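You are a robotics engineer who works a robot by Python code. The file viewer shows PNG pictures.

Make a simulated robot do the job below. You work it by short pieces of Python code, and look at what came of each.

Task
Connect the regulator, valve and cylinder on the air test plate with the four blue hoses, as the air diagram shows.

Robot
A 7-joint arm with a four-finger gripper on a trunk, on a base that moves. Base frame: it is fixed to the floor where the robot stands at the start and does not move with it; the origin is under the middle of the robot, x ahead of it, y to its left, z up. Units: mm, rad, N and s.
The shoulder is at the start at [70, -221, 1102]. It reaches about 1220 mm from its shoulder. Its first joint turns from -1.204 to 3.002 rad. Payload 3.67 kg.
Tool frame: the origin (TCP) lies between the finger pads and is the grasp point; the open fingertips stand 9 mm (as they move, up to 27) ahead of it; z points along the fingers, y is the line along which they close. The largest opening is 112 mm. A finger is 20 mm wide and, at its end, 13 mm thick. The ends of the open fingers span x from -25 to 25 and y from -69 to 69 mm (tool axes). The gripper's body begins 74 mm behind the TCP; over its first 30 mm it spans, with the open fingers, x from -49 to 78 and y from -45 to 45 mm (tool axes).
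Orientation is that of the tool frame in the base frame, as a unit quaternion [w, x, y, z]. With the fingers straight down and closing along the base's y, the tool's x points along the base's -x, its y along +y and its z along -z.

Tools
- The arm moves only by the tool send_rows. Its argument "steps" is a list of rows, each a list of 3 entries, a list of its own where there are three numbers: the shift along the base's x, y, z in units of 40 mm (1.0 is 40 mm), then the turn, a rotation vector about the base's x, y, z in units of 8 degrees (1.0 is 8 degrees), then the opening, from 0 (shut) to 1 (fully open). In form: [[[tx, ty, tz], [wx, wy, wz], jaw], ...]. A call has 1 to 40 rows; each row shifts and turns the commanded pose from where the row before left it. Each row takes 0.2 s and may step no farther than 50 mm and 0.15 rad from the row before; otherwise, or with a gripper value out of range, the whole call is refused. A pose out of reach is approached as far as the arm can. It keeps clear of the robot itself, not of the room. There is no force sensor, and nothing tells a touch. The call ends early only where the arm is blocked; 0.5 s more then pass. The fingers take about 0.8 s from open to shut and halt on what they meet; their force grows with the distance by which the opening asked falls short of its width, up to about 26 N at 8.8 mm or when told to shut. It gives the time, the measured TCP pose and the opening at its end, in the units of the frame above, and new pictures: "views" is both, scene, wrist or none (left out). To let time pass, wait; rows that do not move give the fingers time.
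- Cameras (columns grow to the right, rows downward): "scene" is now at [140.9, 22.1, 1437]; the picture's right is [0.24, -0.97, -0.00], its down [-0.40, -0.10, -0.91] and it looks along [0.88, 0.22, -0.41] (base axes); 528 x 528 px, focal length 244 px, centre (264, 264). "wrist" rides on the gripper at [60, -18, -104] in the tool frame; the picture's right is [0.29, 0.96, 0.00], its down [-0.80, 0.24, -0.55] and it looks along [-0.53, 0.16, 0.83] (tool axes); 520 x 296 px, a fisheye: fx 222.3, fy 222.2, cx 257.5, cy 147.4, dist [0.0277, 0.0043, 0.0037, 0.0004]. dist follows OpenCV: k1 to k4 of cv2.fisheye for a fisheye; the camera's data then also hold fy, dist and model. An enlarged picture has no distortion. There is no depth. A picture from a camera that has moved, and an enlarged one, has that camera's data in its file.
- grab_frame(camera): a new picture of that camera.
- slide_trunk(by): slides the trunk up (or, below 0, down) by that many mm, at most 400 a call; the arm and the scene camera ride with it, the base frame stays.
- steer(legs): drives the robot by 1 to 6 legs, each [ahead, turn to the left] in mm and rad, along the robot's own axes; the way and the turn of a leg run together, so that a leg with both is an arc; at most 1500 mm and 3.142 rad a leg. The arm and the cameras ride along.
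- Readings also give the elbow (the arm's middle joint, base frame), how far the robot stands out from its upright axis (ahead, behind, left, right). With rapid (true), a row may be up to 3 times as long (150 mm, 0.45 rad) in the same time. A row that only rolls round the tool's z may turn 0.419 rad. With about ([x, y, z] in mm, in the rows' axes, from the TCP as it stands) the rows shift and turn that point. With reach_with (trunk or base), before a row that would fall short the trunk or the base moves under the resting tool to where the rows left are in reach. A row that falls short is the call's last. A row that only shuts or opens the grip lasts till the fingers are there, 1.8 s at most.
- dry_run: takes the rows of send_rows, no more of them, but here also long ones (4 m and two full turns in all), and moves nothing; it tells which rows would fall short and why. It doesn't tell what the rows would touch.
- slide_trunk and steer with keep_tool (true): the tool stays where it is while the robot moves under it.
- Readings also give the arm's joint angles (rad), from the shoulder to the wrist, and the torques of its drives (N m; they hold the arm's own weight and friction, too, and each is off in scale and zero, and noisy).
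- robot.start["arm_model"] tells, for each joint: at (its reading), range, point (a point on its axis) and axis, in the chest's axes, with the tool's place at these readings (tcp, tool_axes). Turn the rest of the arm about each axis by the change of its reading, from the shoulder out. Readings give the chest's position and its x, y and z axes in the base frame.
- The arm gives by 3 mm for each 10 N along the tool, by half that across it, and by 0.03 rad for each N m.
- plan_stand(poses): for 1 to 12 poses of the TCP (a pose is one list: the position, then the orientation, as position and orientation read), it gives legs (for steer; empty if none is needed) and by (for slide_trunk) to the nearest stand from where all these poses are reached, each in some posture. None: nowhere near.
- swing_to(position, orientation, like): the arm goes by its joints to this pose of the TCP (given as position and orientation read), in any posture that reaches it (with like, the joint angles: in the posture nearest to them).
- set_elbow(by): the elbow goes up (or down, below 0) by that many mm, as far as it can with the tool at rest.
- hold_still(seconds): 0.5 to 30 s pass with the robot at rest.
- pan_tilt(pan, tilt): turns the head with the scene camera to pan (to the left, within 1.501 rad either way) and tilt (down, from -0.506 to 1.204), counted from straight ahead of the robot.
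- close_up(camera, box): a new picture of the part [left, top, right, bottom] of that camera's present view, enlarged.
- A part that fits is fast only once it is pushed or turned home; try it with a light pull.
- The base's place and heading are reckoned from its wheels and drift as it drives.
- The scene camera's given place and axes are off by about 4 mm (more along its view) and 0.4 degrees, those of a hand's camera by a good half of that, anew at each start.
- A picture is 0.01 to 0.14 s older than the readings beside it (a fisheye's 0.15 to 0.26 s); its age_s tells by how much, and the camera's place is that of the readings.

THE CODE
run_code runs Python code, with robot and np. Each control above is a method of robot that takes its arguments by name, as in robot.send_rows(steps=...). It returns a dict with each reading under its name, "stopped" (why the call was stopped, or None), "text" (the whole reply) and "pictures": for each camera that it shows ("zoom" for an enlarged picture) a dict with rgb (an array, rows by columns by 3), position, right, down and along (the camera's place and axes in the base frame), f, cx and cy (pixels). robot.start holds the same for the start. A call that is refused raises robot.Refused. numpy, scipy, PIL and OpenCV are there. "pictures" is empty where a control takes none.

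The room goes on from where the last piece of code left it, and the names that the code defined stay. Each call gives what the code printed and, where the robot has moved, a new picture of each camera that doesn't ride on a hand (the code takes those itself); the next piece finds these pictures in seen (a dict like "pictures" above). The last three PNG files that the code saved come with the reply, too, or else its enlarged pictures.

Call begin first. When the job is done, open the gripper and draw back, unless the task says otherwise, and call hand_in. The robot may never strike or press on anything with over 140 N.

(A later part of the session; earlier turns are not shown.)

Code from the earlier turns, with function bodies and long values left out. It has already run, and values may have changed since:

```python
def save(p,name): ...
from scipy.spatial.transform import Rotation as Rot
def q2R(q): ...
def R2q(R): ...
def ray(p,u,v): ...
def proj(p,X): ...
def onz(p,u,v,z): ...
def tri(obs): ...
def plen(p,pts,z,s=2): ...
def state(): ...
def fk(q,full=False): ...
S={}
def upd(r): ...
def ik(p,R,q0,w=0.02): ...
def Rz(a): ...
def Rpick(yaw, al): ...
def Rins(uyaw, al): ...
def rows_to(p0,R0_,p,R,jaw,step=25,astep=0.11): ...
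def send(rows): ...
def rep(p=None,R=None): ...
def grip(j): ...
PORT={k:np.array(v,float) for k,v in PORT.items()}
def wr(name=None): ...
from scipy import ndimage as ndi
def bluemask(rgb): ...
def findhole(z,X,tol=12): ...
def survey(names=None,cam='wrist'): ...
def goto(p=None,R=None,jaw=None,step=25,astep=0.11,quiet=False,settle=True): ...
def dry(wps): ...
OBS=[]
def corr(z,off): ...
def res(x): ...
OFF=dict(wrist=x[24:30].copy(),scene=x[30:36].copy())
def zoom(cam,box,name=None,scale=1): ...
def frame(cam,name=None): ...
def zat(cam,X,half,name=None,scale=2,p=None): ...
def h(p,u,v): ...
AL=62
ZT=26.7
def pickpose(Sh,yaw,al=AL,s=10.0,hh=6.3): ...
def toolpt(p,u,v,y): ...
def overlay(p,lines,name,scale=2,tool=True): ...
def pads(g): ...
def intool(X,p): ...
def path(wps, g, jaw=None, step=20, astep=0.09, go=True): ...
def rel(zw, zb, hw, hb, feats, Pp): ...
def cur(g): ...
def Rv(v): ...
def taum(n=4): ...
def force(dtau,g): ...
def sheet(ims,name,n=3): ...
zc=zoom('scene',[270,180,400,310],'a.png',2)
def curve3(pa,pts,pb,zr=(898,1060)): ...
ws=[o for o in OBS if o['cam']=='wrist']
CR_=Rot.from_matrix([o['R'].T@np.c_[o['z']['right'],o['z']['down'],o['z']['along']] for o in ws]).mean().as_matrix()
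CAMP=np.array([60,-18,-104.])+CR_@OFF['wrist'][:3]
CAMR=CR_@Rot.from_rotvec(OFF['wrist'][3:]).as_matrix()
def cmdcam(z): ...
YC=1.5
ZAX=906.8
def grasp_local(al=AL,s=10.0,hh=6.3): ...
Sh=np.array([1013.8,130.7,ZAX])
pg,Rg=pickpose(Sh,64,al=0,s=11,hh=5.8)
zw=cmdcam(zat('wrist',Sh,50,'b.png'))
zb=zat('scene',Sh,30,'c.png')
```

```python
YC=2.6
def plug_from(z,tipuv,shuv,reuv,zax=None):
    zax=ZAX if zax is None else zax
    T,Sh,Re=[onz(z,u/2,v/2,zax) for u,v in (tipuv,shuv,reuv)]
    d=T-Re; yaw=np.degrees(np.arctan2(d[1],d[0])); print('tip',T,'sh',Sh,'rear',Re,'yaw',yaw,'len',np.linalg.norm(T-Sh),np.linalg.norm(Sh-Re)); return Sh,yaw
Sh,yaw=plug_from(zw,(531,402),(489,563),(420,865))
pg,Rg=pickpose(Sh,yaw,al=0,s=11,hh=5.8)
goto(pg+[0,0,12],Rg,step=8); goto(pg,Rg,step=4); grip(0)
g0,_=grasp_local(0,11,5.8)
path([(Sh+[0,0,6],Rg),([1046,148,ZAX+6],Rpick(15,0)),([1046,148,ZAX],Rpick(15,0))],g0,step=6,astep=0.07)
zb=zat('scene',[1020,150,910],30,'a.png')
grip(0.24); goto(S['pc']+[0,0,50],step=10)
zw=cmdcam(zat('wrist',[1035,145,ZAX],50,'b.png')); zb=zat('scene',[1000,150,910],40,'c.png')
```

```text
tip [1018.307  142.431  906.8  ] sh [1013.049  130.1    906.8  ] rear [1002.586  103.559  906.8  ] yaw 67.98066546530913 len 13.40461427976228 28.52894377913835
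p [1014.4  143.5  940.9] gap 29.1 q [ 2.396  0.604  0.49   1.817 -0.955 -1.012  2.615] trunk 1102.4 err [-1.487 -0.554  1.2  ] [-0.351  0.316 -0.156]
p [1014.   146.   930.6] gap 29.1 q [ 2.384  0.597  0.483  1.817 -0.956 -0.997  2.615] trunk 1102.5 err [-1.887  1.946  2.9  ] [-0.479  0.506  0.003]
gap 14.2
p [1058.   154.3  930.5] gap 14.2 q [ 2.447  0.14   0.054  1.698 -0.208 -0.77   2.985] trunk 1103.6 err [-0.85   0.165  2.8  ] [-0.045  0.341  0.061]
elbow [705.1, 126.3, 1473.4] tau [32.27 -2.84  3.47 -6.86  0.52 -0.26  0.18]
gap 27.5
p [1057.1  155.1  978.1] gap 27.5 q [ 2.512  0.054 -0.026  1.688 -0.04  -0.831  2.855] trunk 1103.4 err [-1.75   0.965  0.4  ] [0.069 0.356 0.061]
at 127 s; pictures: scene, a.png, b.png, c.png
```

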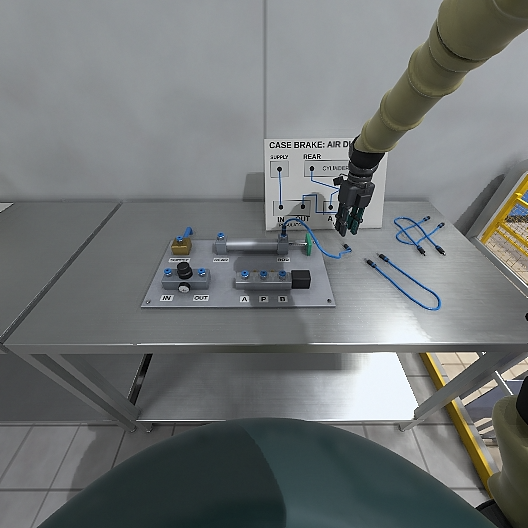

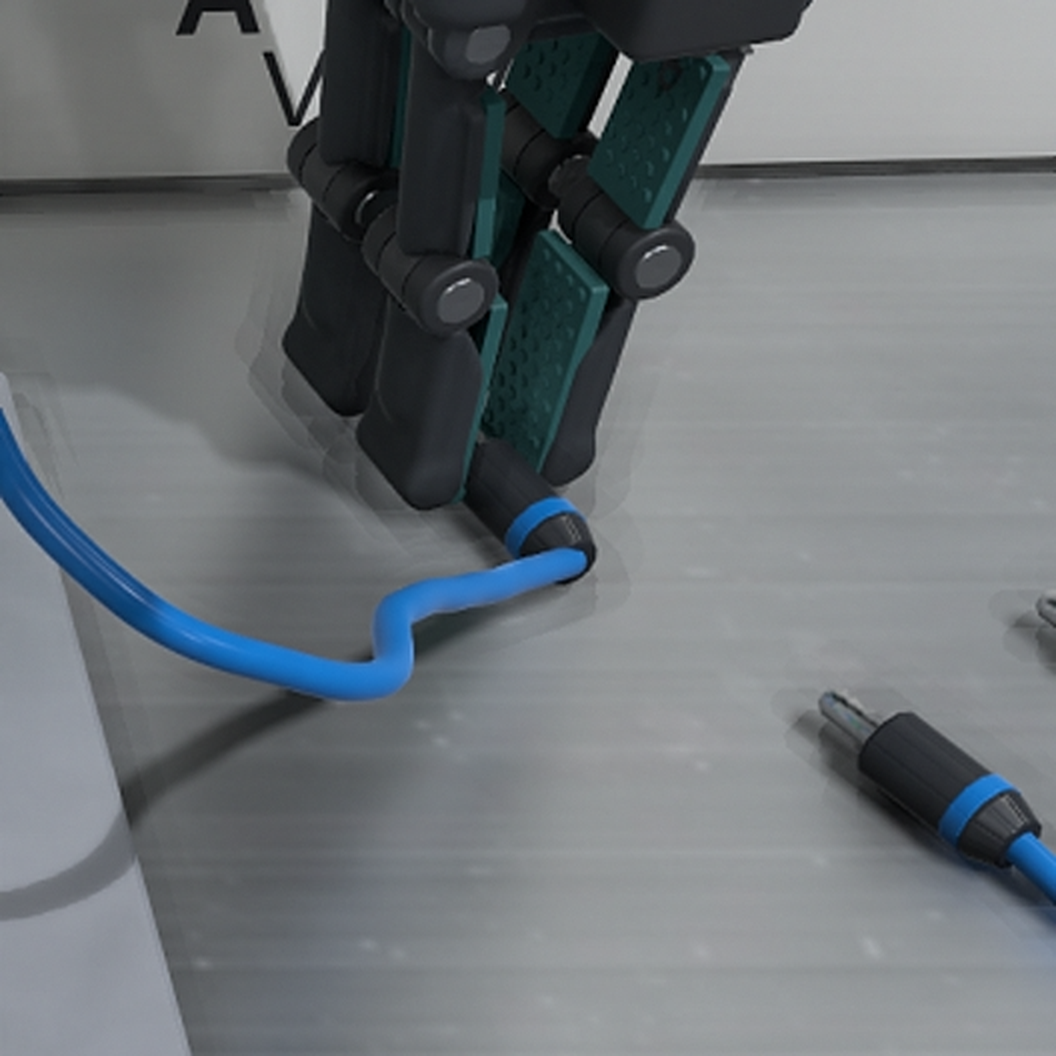

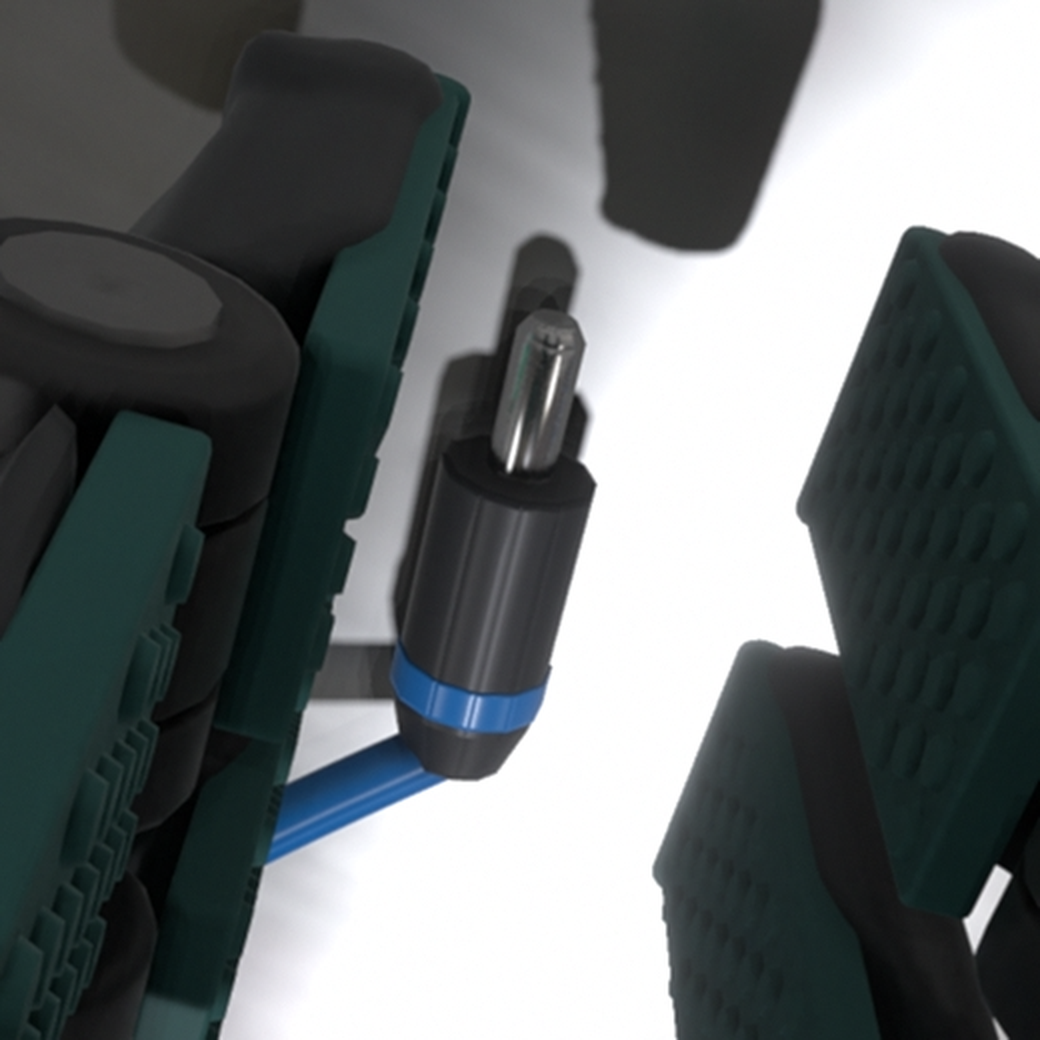

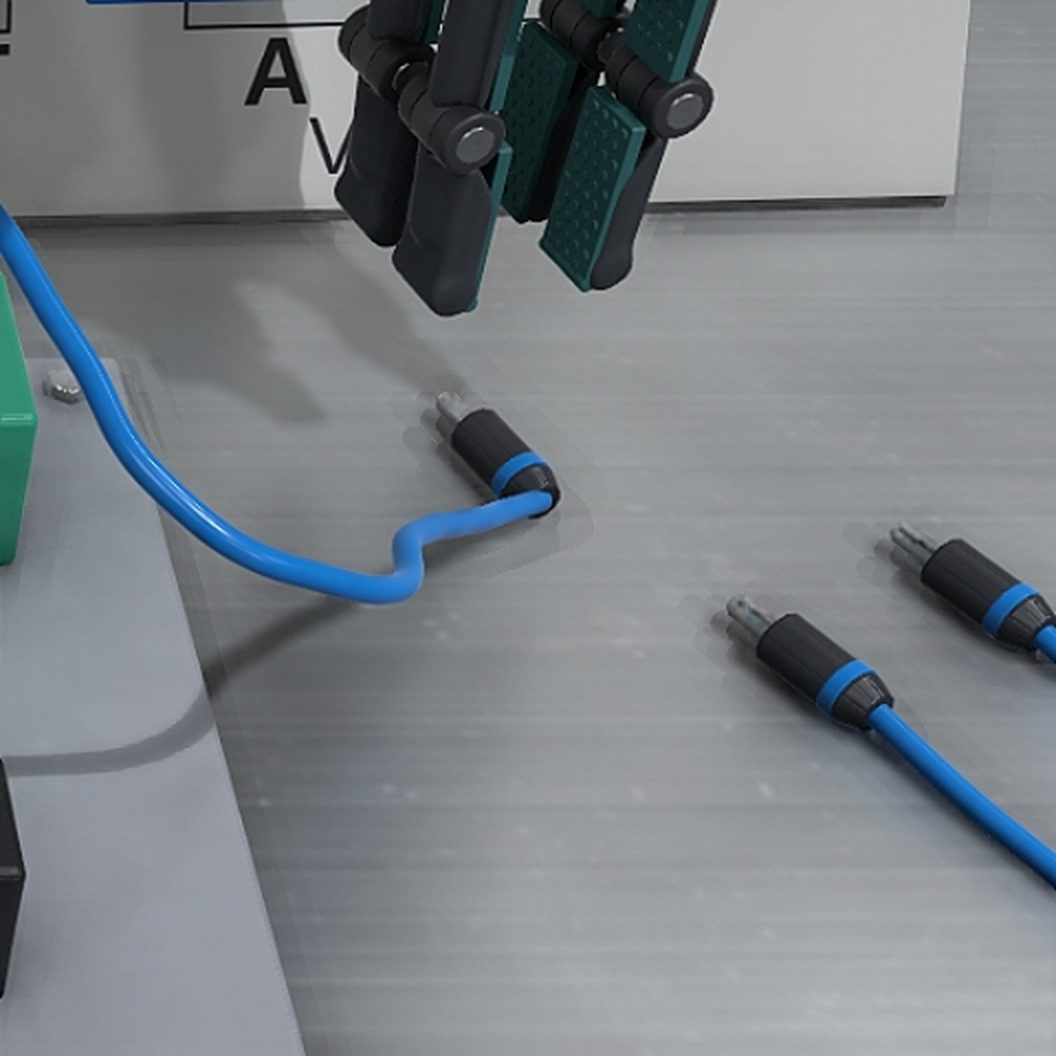

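```python
Sh,yaw=plug_from(zw,(553,320),(519,470),(465,752))
S['pc']=S['pc']+[-0.9,0.2,0.5]; Sh=Sh+[-0.9,0.2,0]
g,dl=grasp_local()
Rg=Rpick(yaw,AL)
path([(Sh+[0,0,70],Rg),(Sh,Rg),(Sh+[0,0,100],Rg),([950,250,1060],Rins(40,AL)),(PORT['A']+[0,0,60],Rins(85,AL))],g,go=False)
path([(Sh+[0,0,70],Rg),(Sh+[0,0,22],Rg)],g,jaw=0.26)
zw=cmdcam(zat('wrist',Sh,44,'b.png')); zb=zat('scene',Sh+[-60,0,0],50,'c.png')
```

```text
tip [1055.509  151.129  906.8  ] sh [1042.523  146.507  906.8  ] rear [1015.476  135.92   906.8  ] yaw 20.80290699202539 len 13.784085120633902 29.04501667379044
every row is in reach
p [1021.   141.1  956.3] gap 29.2 q [ 2.55   0.803  0.201  2.225 -0.147  0.475  2.29 ] trunk 1101.8 err [ 0.715 -0.282 -0.809] [-0.3    0.477 -0.105]
elbow [580.3, -171.1, 1386.5] tau [ 24.06 -21.35  14.67  -3.02  -0.16   0.57   0.21]
at 131 s; pictures: scene, b.png, c.png
```

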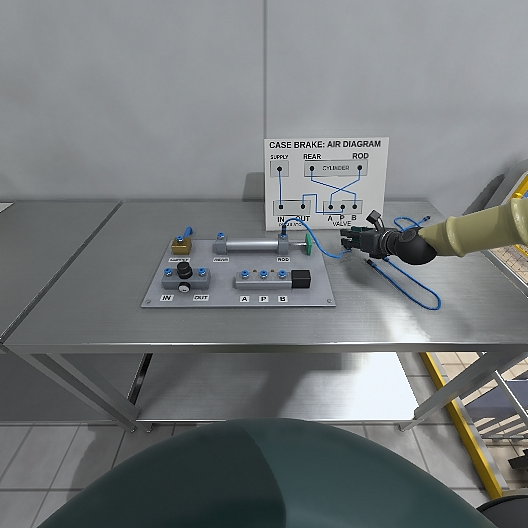

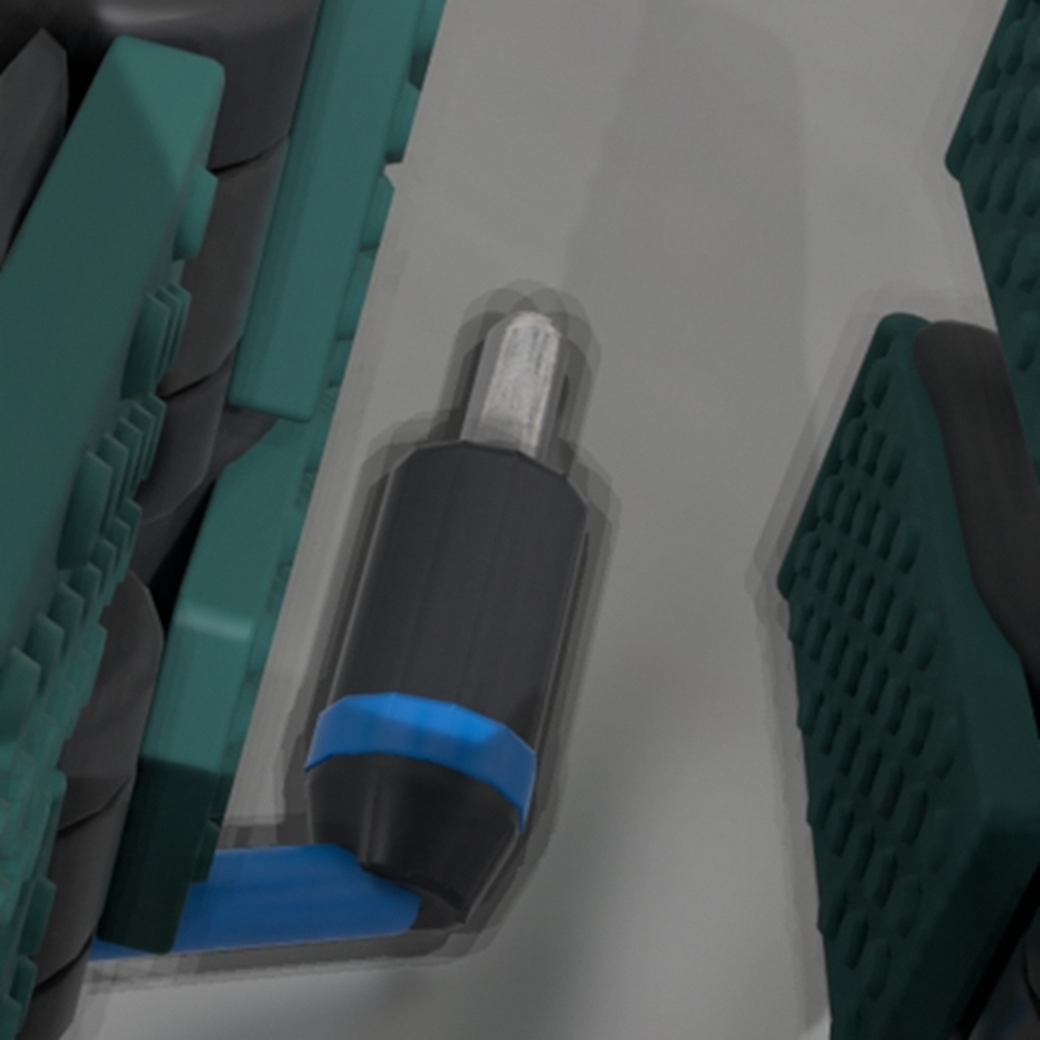

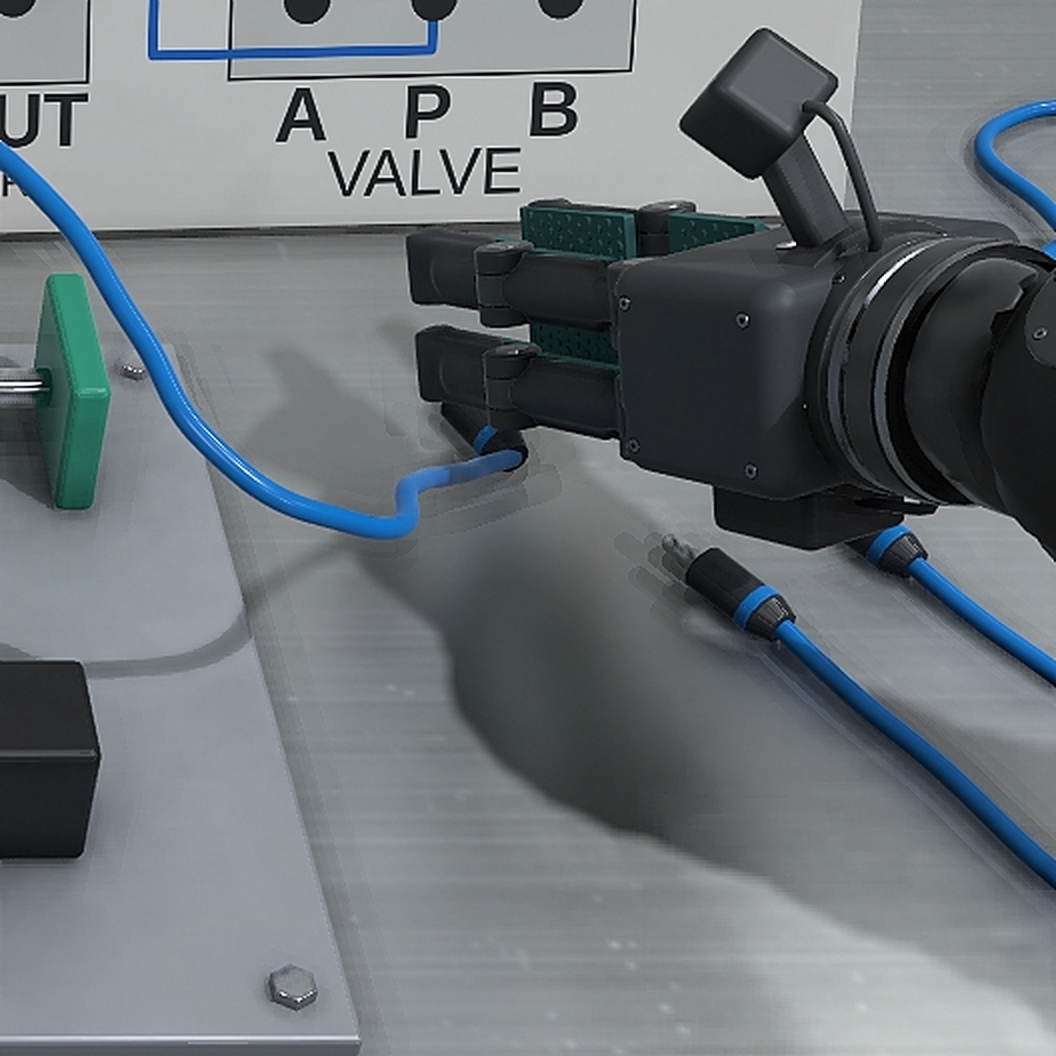

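```python
Sh,yaw=plug_from(zw,(536,318),(489,487),(405,895))
Rg=Rpick(yaw,AL)
def descend_grip(Sh,Rg,g):
    path([(Sh+[0,0,8],Rg)],g,step=6); t0=taum(2)
    for dz in (2,0,-1):
        path([(Sh+[0,0,dz],Rg)],g,step=2); F=force(taum(2)-t0,g); print(dz,'F',F)
        if F[2]>2.5: break
    grip(0)
descend_grip(Sh,Rg,g)
path([(Sh+[0,0,15],Rg)],g,step=5); path([(Sh+[-30,10,80],Rg)],g,step=12)
zw=zoom('wrist',[205,95,293,183],'b.png',2)
zc=zoom('scene',[270,180,400,310],'a.png',2)
```

```text
tip [1054.142  153.043  906.8  ] sh [1040.452  148.752  906.8  ] rear [1012.516  138.137  906.8  ] yaw 19.702177403890193 len 14.347018310435233 29.884683964366307
p [1020.2  144.   942.9] gap 29.2 q [ 2.515  0.803  0.215  2.227 -0.145  0.513  2.288] trunk 1101.8 err [ 1.184  0.163 -0.209] [-0.124  0.41   0.289]
elbow [591.1, -173.0, 1379.0] tau [ 24.34 -20.62  15.62  -3.31  -0.28   0.71   0.11]
p [1018.2  144.3  938.3] gap 29.2 q [ 2.505  0.808  0.216  2.229 -0.152  0.52   2.286] trunk 1101.8 err [-0.816  0.463  1.191] [-0.221  0.393  0.231]
elbow [592.4, -172.1, 1375.5] tau [ 24.68 -20.13  15.38  -4.05  -0.31   0.68   0.19]
2 F [-1.424 -0.688  0.641]
p [1019.5  143.5  937.2] gap 29.2 q [ 2.501  0.808  0.22   2.229 -0.152  0.522  2.286] trunk 1101.8 err [ 0.484 -0.337  2.091] [-0.221  0.393  0.231]
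elbow [593.5, -174.5, 1373.1] tau [ 25.35 -19.1   14.88  -3.43  -0.51   0.72   0.1 ]
0 F [ 0.304  0.118 -0.535]
p [1017.4  143.2  933.9] gap 29.2 q [ 2.499  0.812  0.218  2.231 -0.154  0.524  2.285] trunk 1101.8 err [-1.616 -0.637 -0.209] [-0.221  0.393  0.231]
elbow [590.4, -172.3, 1369.9] tau [ 24.   -19.61  14.45  -2.55  -0.42   0.77   0.09]
-1 F [ 1.87   0.619 -1.028]
gap 14.0
p [1019.3  143.7  950.6] gap 14.0 q [ 2.536  0.792  0.202  2.234 -0.136  0.511  2.299] trunk 1102.3 err [ 0.284 -0.137  0.491] [-0.131  0.568  0.03 ]
elbow [585.9, -169.3, 1386.6] tau [ 23.41 -19.77  15.56  -3.08  -0.7    0.82   0.27]
p [ 987.2  156.5 1015.3] gap 14.0 q [ 2.728  0.742  0.14   2.314 -0.033  0.464  2.295] trunk 1101.6 err [-1.816  2.663  0.191] [-0.131  0.568  0.03 ]
elbow [532.6, -150.5, 1441.1] tau [ 20.09 -22.54  14.55  -3.58  -0.26   0.74   0.17]
at 141 s; pictures: scene, b.png, a.png
```

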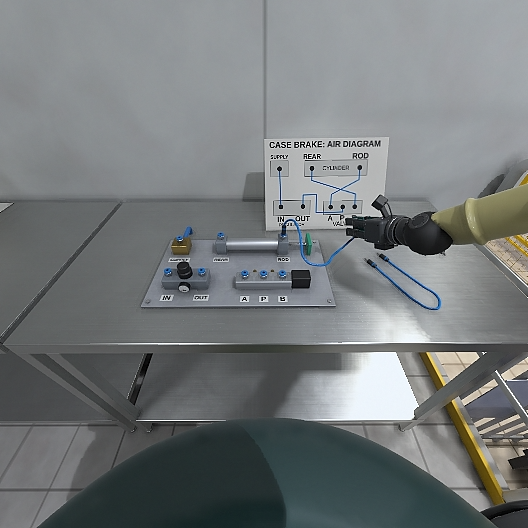

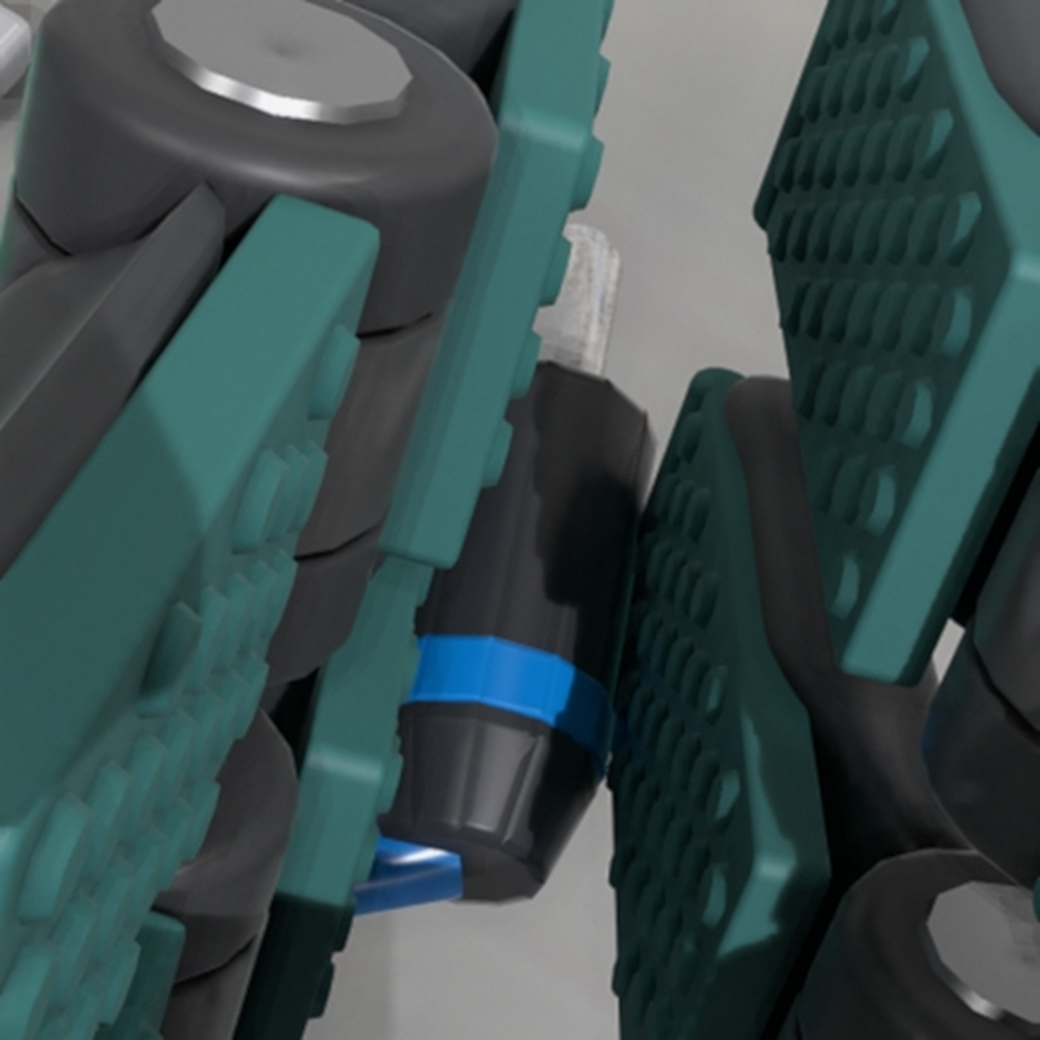

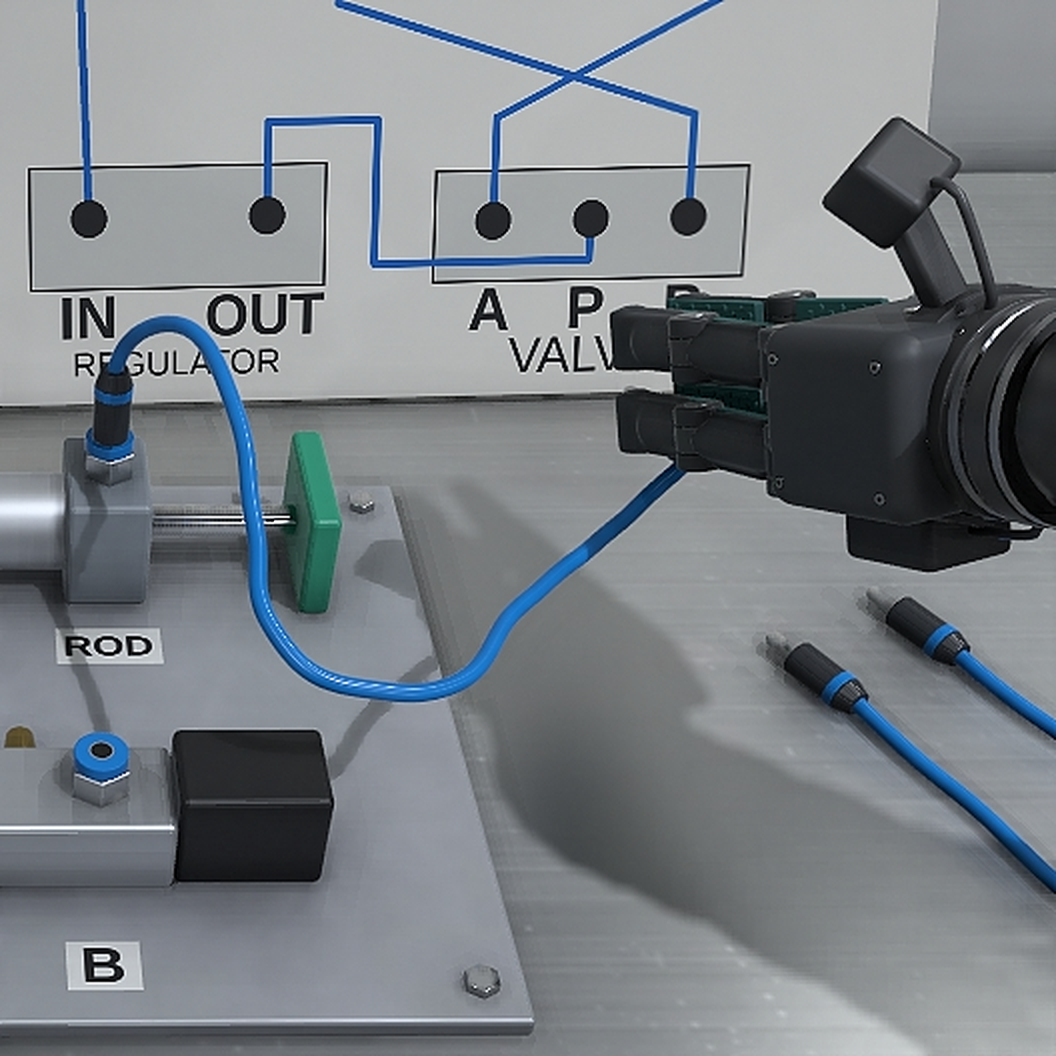

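```python
wps=[([940,140,1040],Rpick(30,20)),([860,170,1070],Rins(50,AL)),([790,270,1070],Rins(65,AL))]
path(wps+[([760,380,1070],Rins(80,AL)),([790,480,1060],Rins(85,AL))],g,go=False)
path(wps,g)
zc=zoom('scene',[220,160,400,340],'a.png',2)
```

```text
every row is in reach
p [ 800.1  296.2 1092.7] gap 14.0 q [ 2.929 -0.157  0.321  2.091 -0.293 -1.171  2.512] trunk 1102.4 err [ 0.493 -0.555  0.862] [-0.266  0.035 -0.418]
elbow [487.0, 286.1, 1594.2] tau [18.62 13.42 -1.96 -8.87 -0.18 -0.6   0.19]
at 147 s; pictures: scene, a.png
```

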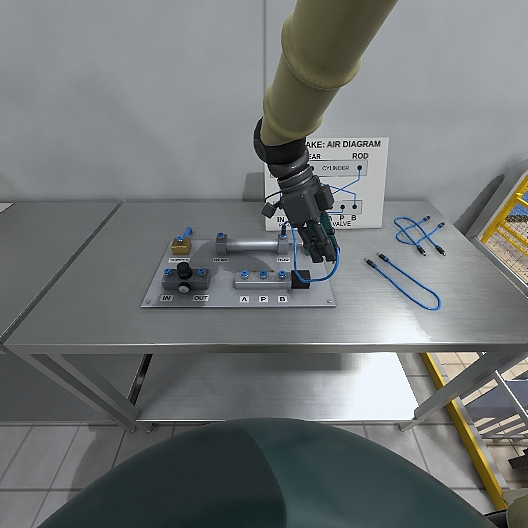

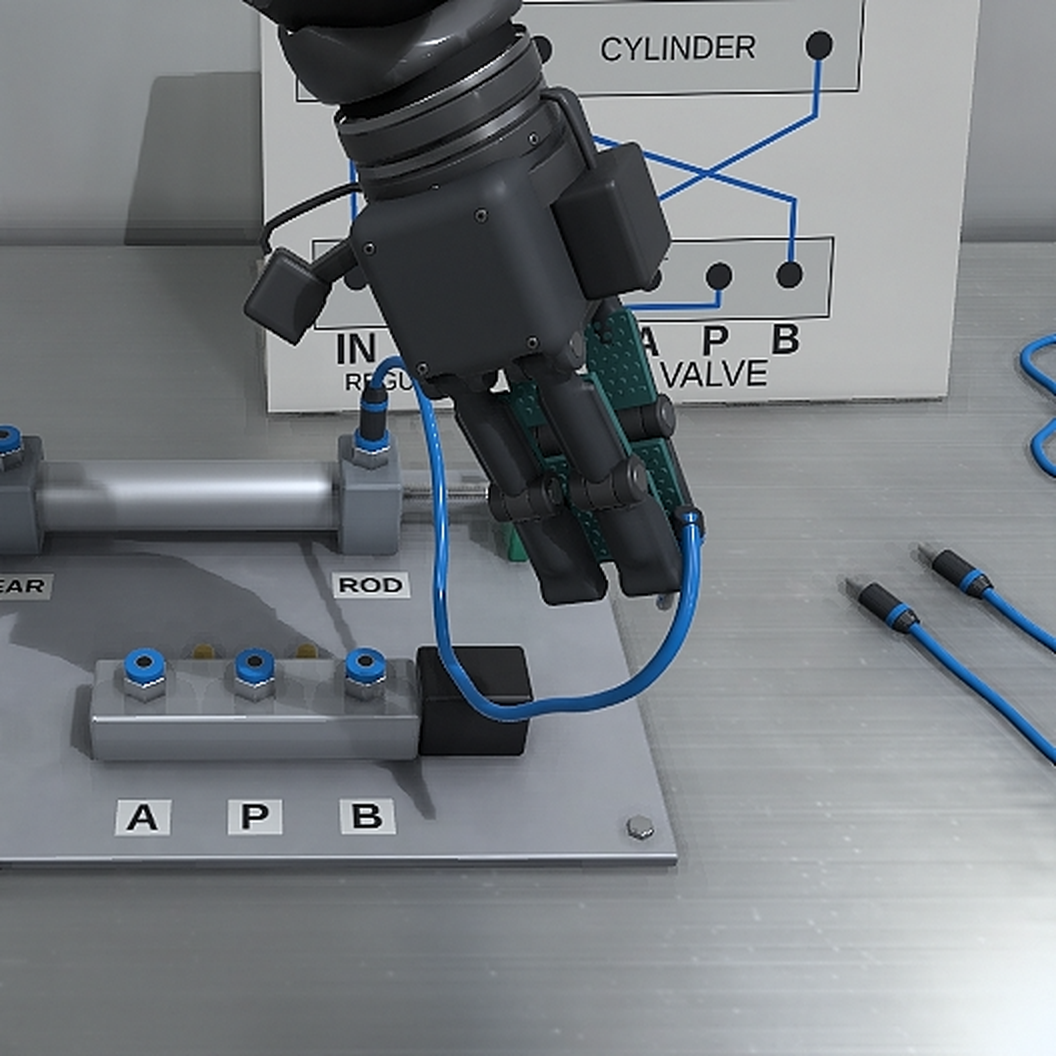

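```python
w=frame('wrist','b.png')
ww=zoom('wrist',[110,0,406,296],'c.png',2)
_=curve3(zc,[(692,550),(688,600),(670,650),(640,688),(580,706),(510,713),(465,688),(442,630),(440,540),(432,430)],w,zr=(930,1130))
```

```text
(692, 550) []
(688, 600) []
(670, 650) [[753.3, 280.7, 1071.5], [696.6, 303.3, 1126.8]]
(640, 688) [[764.2, 283.4, 1041.9], [748.8, 289.2, 1057.7], [741.5, 292.0, 1065.2], [687.3, 312.6, 1121.0]]
(580, 706) [[782.8, 297.4, 1012.9], [726.6, 315.6, 1072.2]]
(510, 713) [[807.3, 317.4, 982.9]]
(465, 688) []
(442, 630) []
(440, 540) [[814.8, 352.5, 1068.6], [742.8, 364.3, 1128.7]]
(432, 430) [[921.4, 344.0, 1042.3], [892.7, 348.2, 1062.8]]
at 147 s; pictures: b.png, c.png
```

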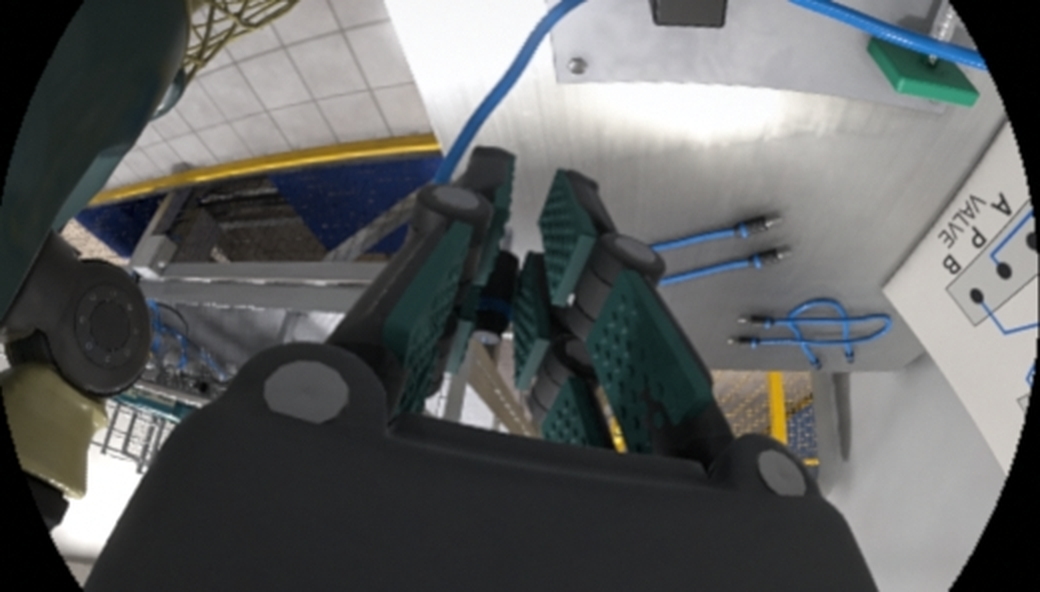

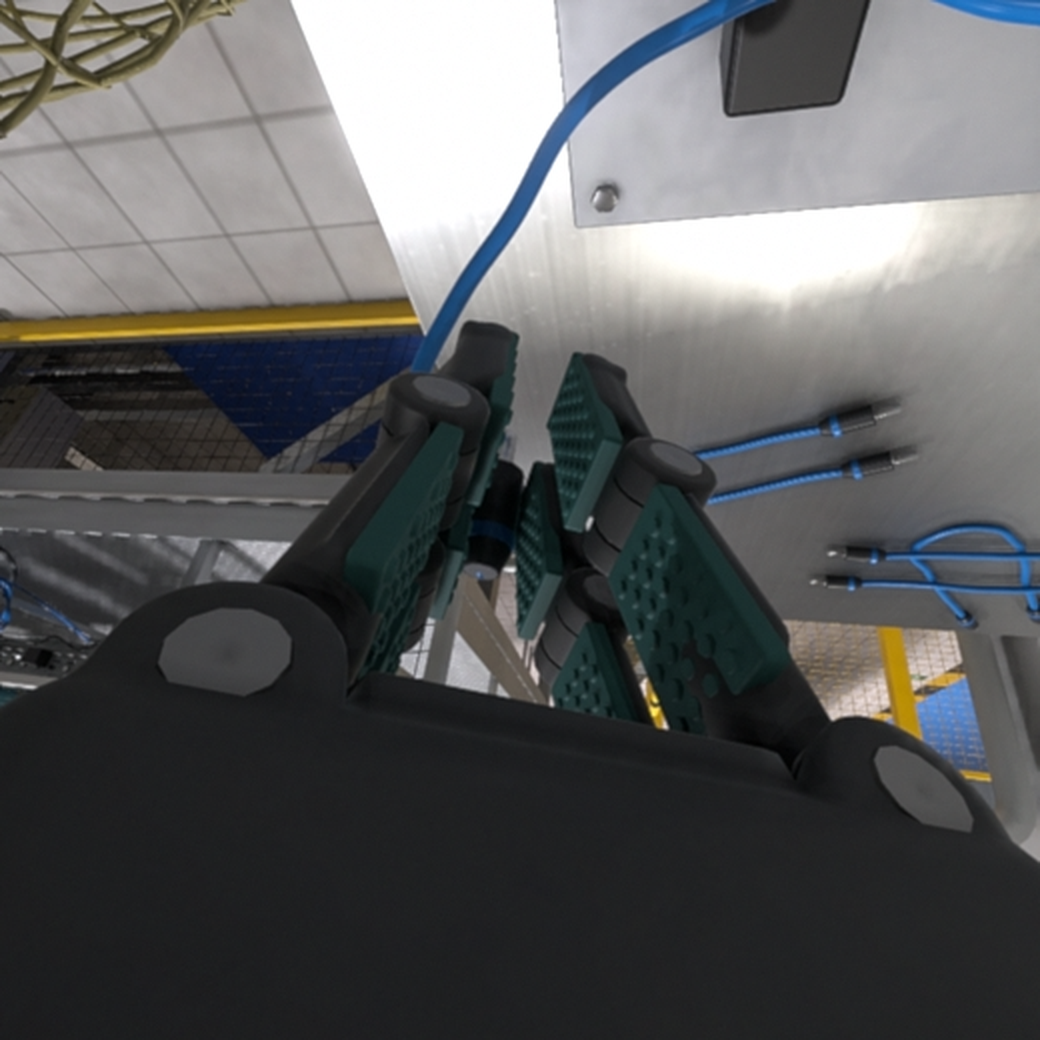

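```python
wps=[([790,380,1095],Rins(65,AL)),([810,500,1095],Rins(70,AL))]
path(wps,g,step=15)
zc=zoom('scene',[170,160,350,340],'a.png',2); w=frame('wrist','b.png')
```

```text
p [ 819.8  529.8 1117. ] gap 14.0 q [ 2.775 -0.25   0.682  1.744 -0.278 -1.417  2.758] trunk 1101.8 err [2.561 2.309 0.162] [-0.537  0.307 -0.023]
elbow [549.9, 348.4, 1559.3] tau [ 21.72  26.74   0.61 -10.04  -0.09  -0.62   0.09]
at 151 s; pictures: scene, a.png, b.png
```

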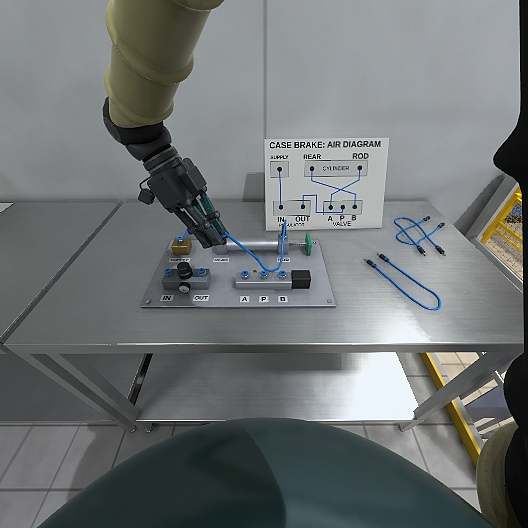

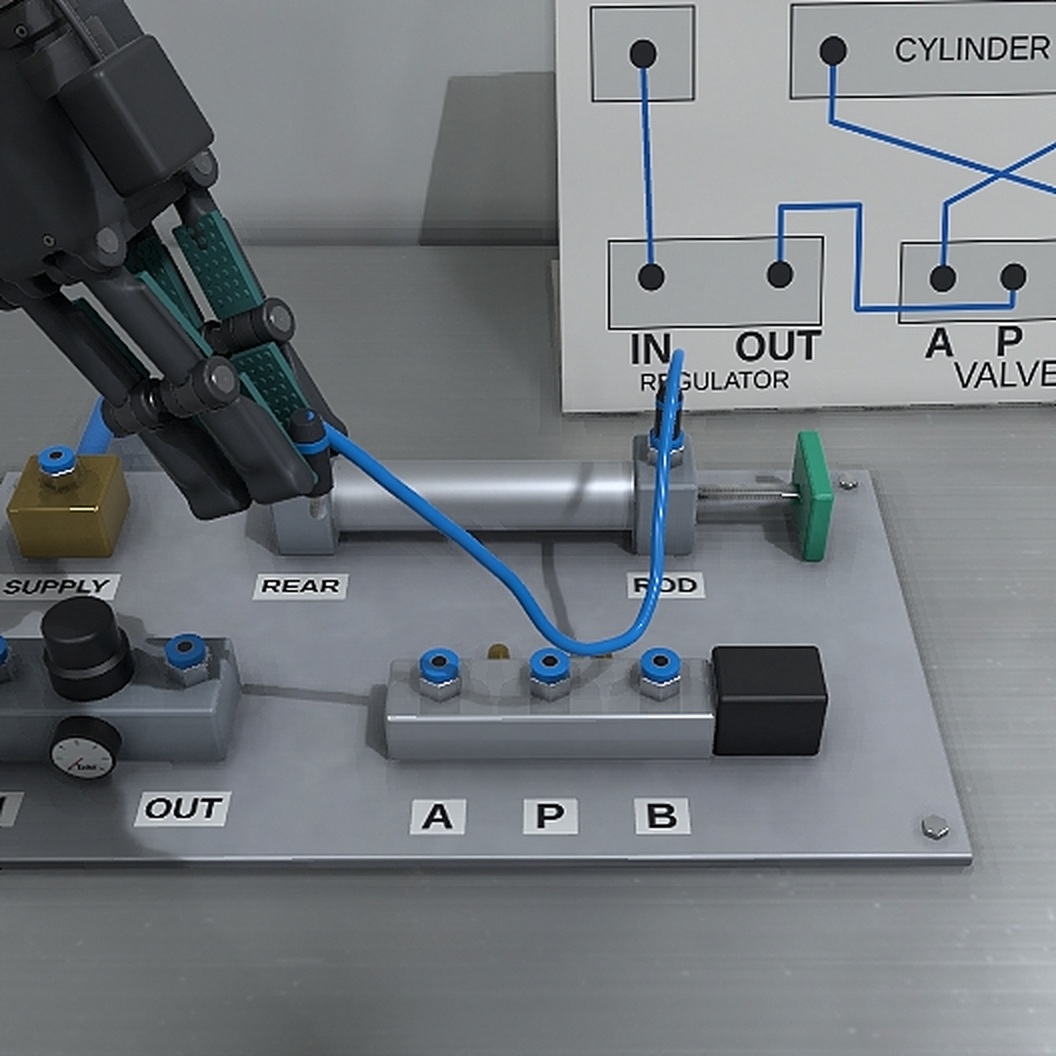

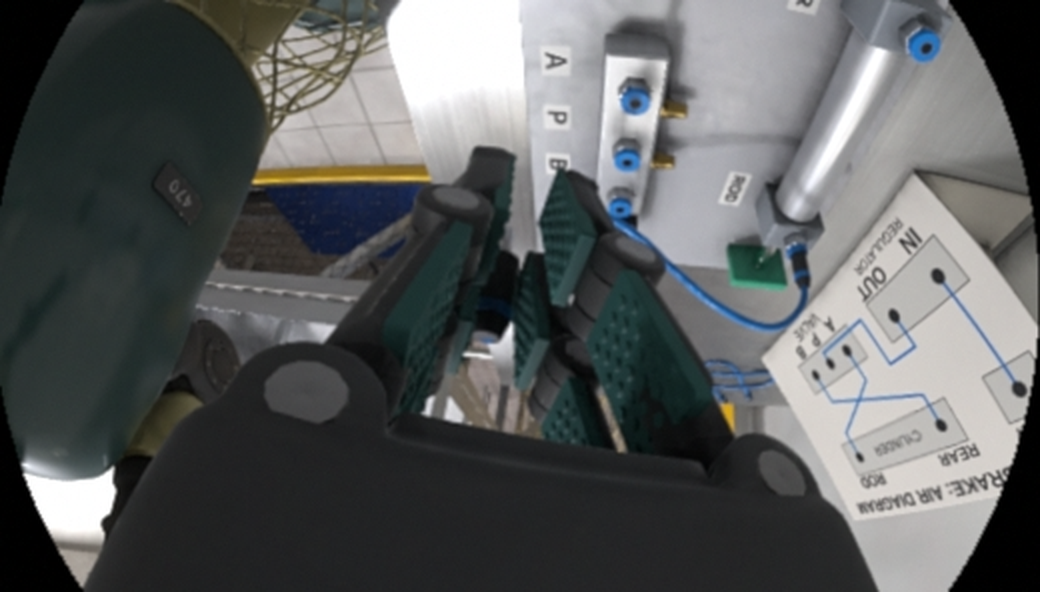

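```python
zw=zoom('wrist',[205,95,293,183],'b.png',2); zb=zat('scene',cur(g),22,'c.png')
zw_h,zb_h=zw,zb
wps=[([900,570,1090],Rins(85,AL)),([935,615,1030],Rins(100,AL))]
path(wps,g,step=12)
zc=zoom('scene',[170,160,350,340],'a.png',2)
```

```text
p [ 926.8  642.1 1051.2] gap 14.0 q [ 2.391 -0.267  0.908  1.44  -0.78  -1.487  2.592] trunk 1101.8 err [-0.724 -0.327 -0.638] [-0.174  0.038 -0.066]
elbow [700.7, 363.1, 1448.0] tau [29.89 24.53  8.16 -9.25 -0.13 -0.73  0.19]
at 155 s; pictures: scene, b.png, c.png, a.png
```

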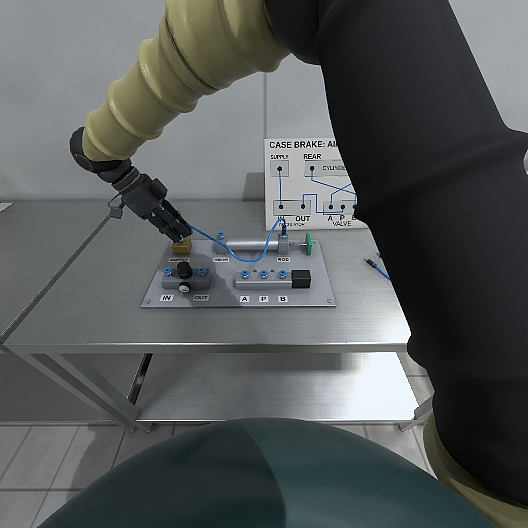

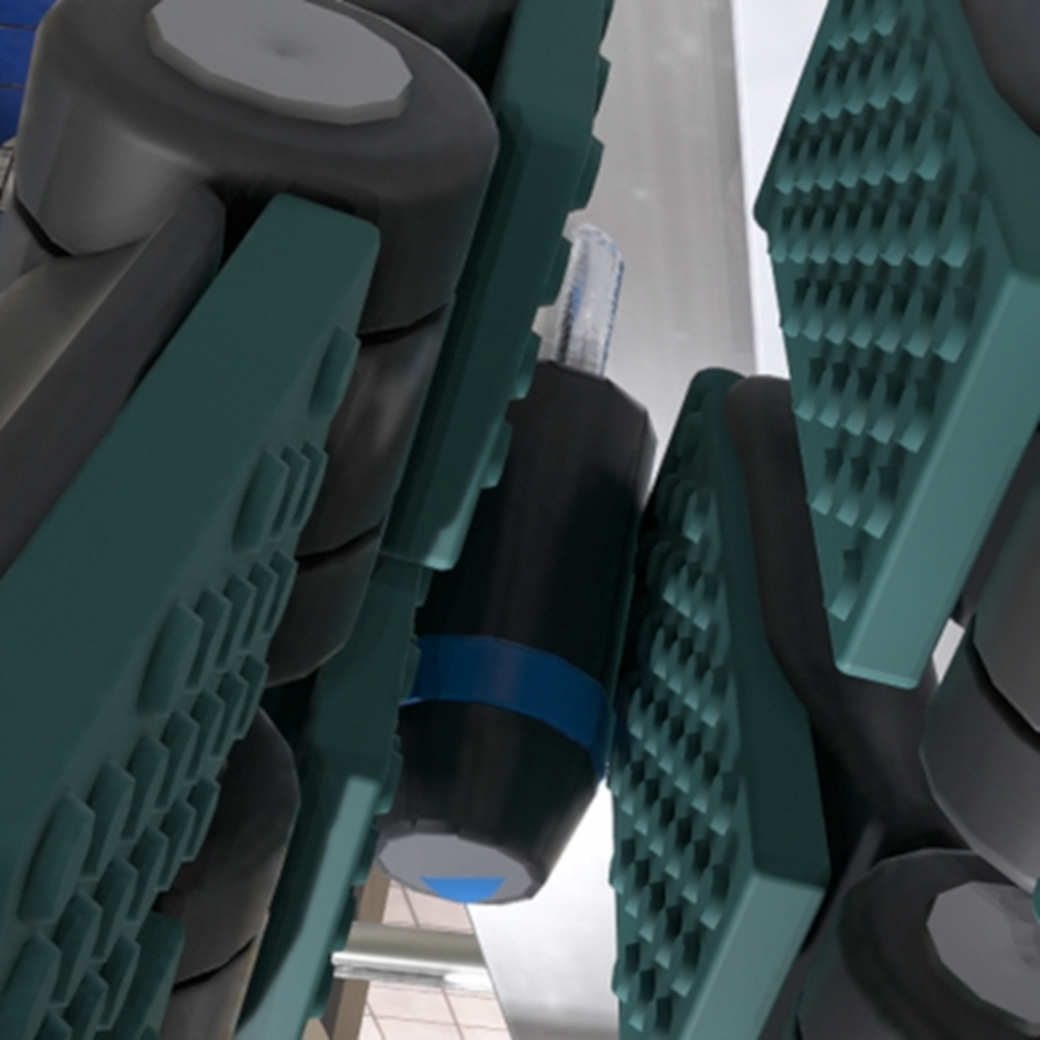

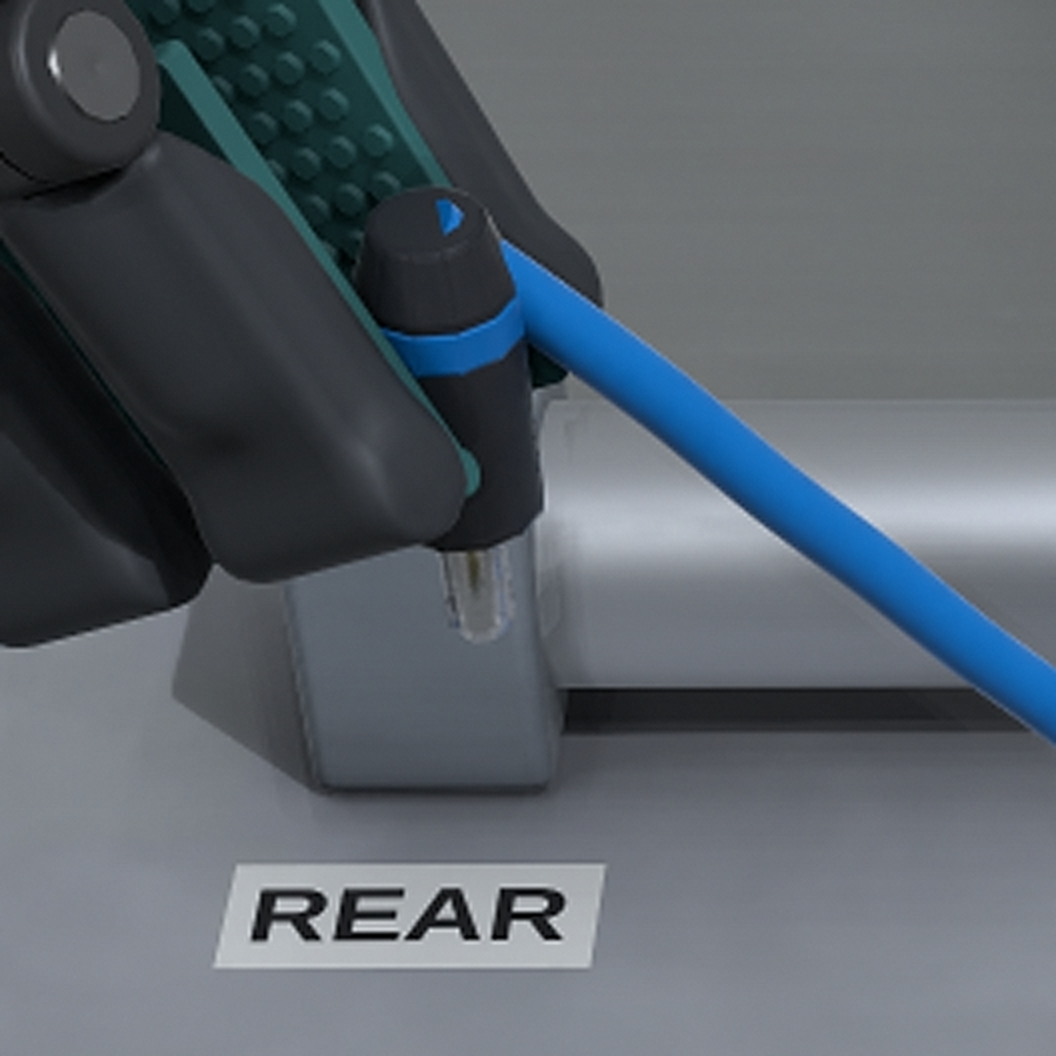

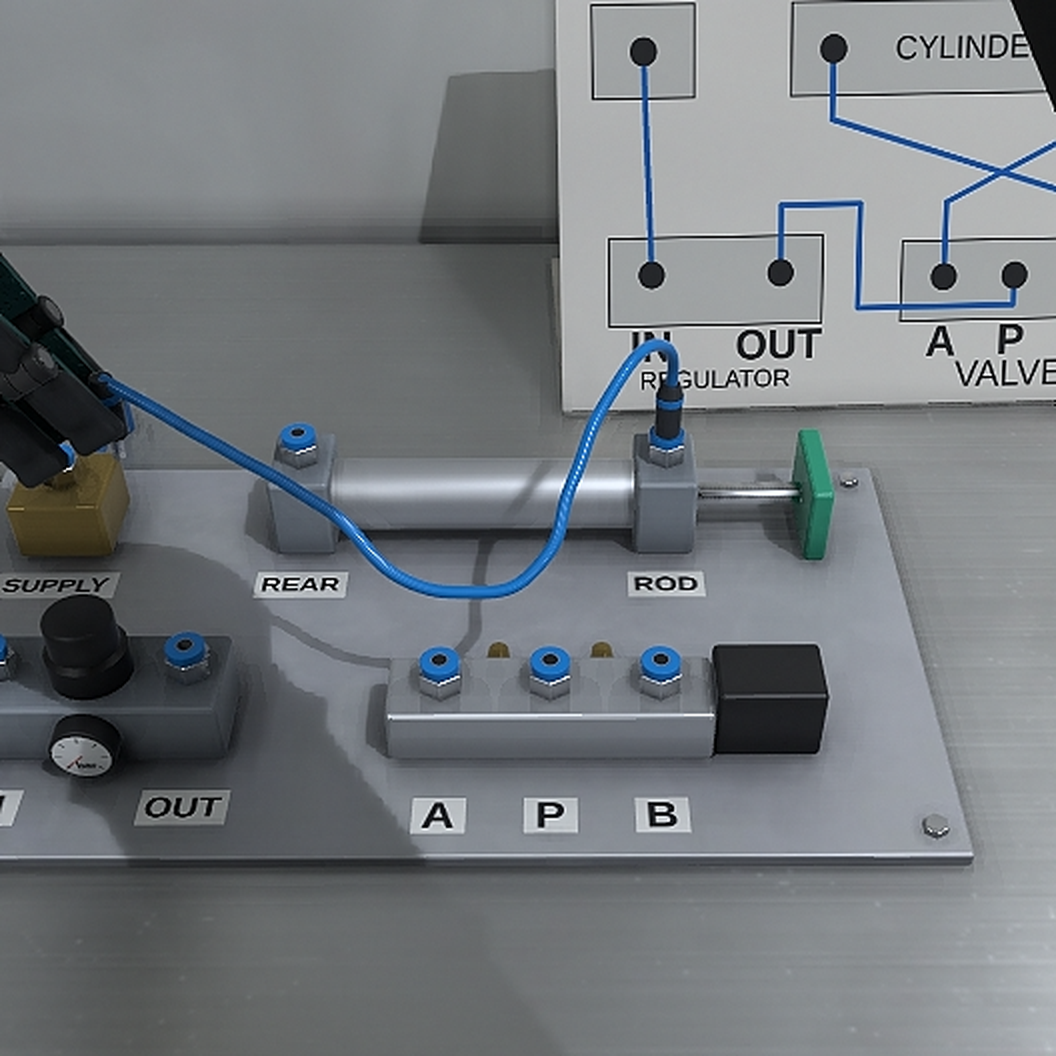

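```python
T,e=tri([h(zw_h,586,250),h(zb_h,485,618)]); Rr,e2=tri([h(zw_h,457,868),h(zb_h,428,222)]); d=T-Rr
print(intool(T,zw_h),e,intool(Rr,zw_h),e2,np.linalg.norm(d)); dlm=zw_h['tR'].T@d/np.linalg.norm(d); print(dlm,dl)
path([([950,600,965],Rins(95,AL)),([935,530,965],Rins(85,AL))],g,step=10)
zc=zoom('scene',[190,180,330,320],'b.png',2)
gt=g+15*dl; Pp=PORT['A']; Ri=Rins(80,AL)
path([([900,495,975],Ri),(Pp+[0,0,20],Ri)],gt,step=8)
zc=zoom('scene',[190,180,330,320],'a.png',2)
```

```text
[-7.804  1.327 41.164] [1.2, 1.2] [-28.076   0.766   3.725] [0.93, 0.93] 42.57907447538997
[0.476 0.013 0.879] [0.469 0.    0.883]
p [934.4 560.  984.3] gap 14.0 q [ 2.349 -0.195  0.785  1.56  -0.737 -1.395  2.787] trunk 1101.2 err [-0.477  1.573 -2.538] [-0.446  0.003 -0.094]
elbow [722.6, 322.7, 1441.6] tau [32.74 20.95  8.62 -8.71 -0.16 -0.66  0.23]
p [ 870.8  499.7 1009.9] gap 14.0 q [ 2.503 -0.126  0.756  1.785 -0.648 -1.314  2.848] trunk 1101.4 err [ 1.712 -0.554 -0.326] [-0.171  0.001  0.223]
elbow [674.8, 286.8, 1497.7] tau [28.34 19.31  6.31 -8.71  0.09 -0.71  0.1 ]
at 162 s; pictures: scene, b.png, a.png
```

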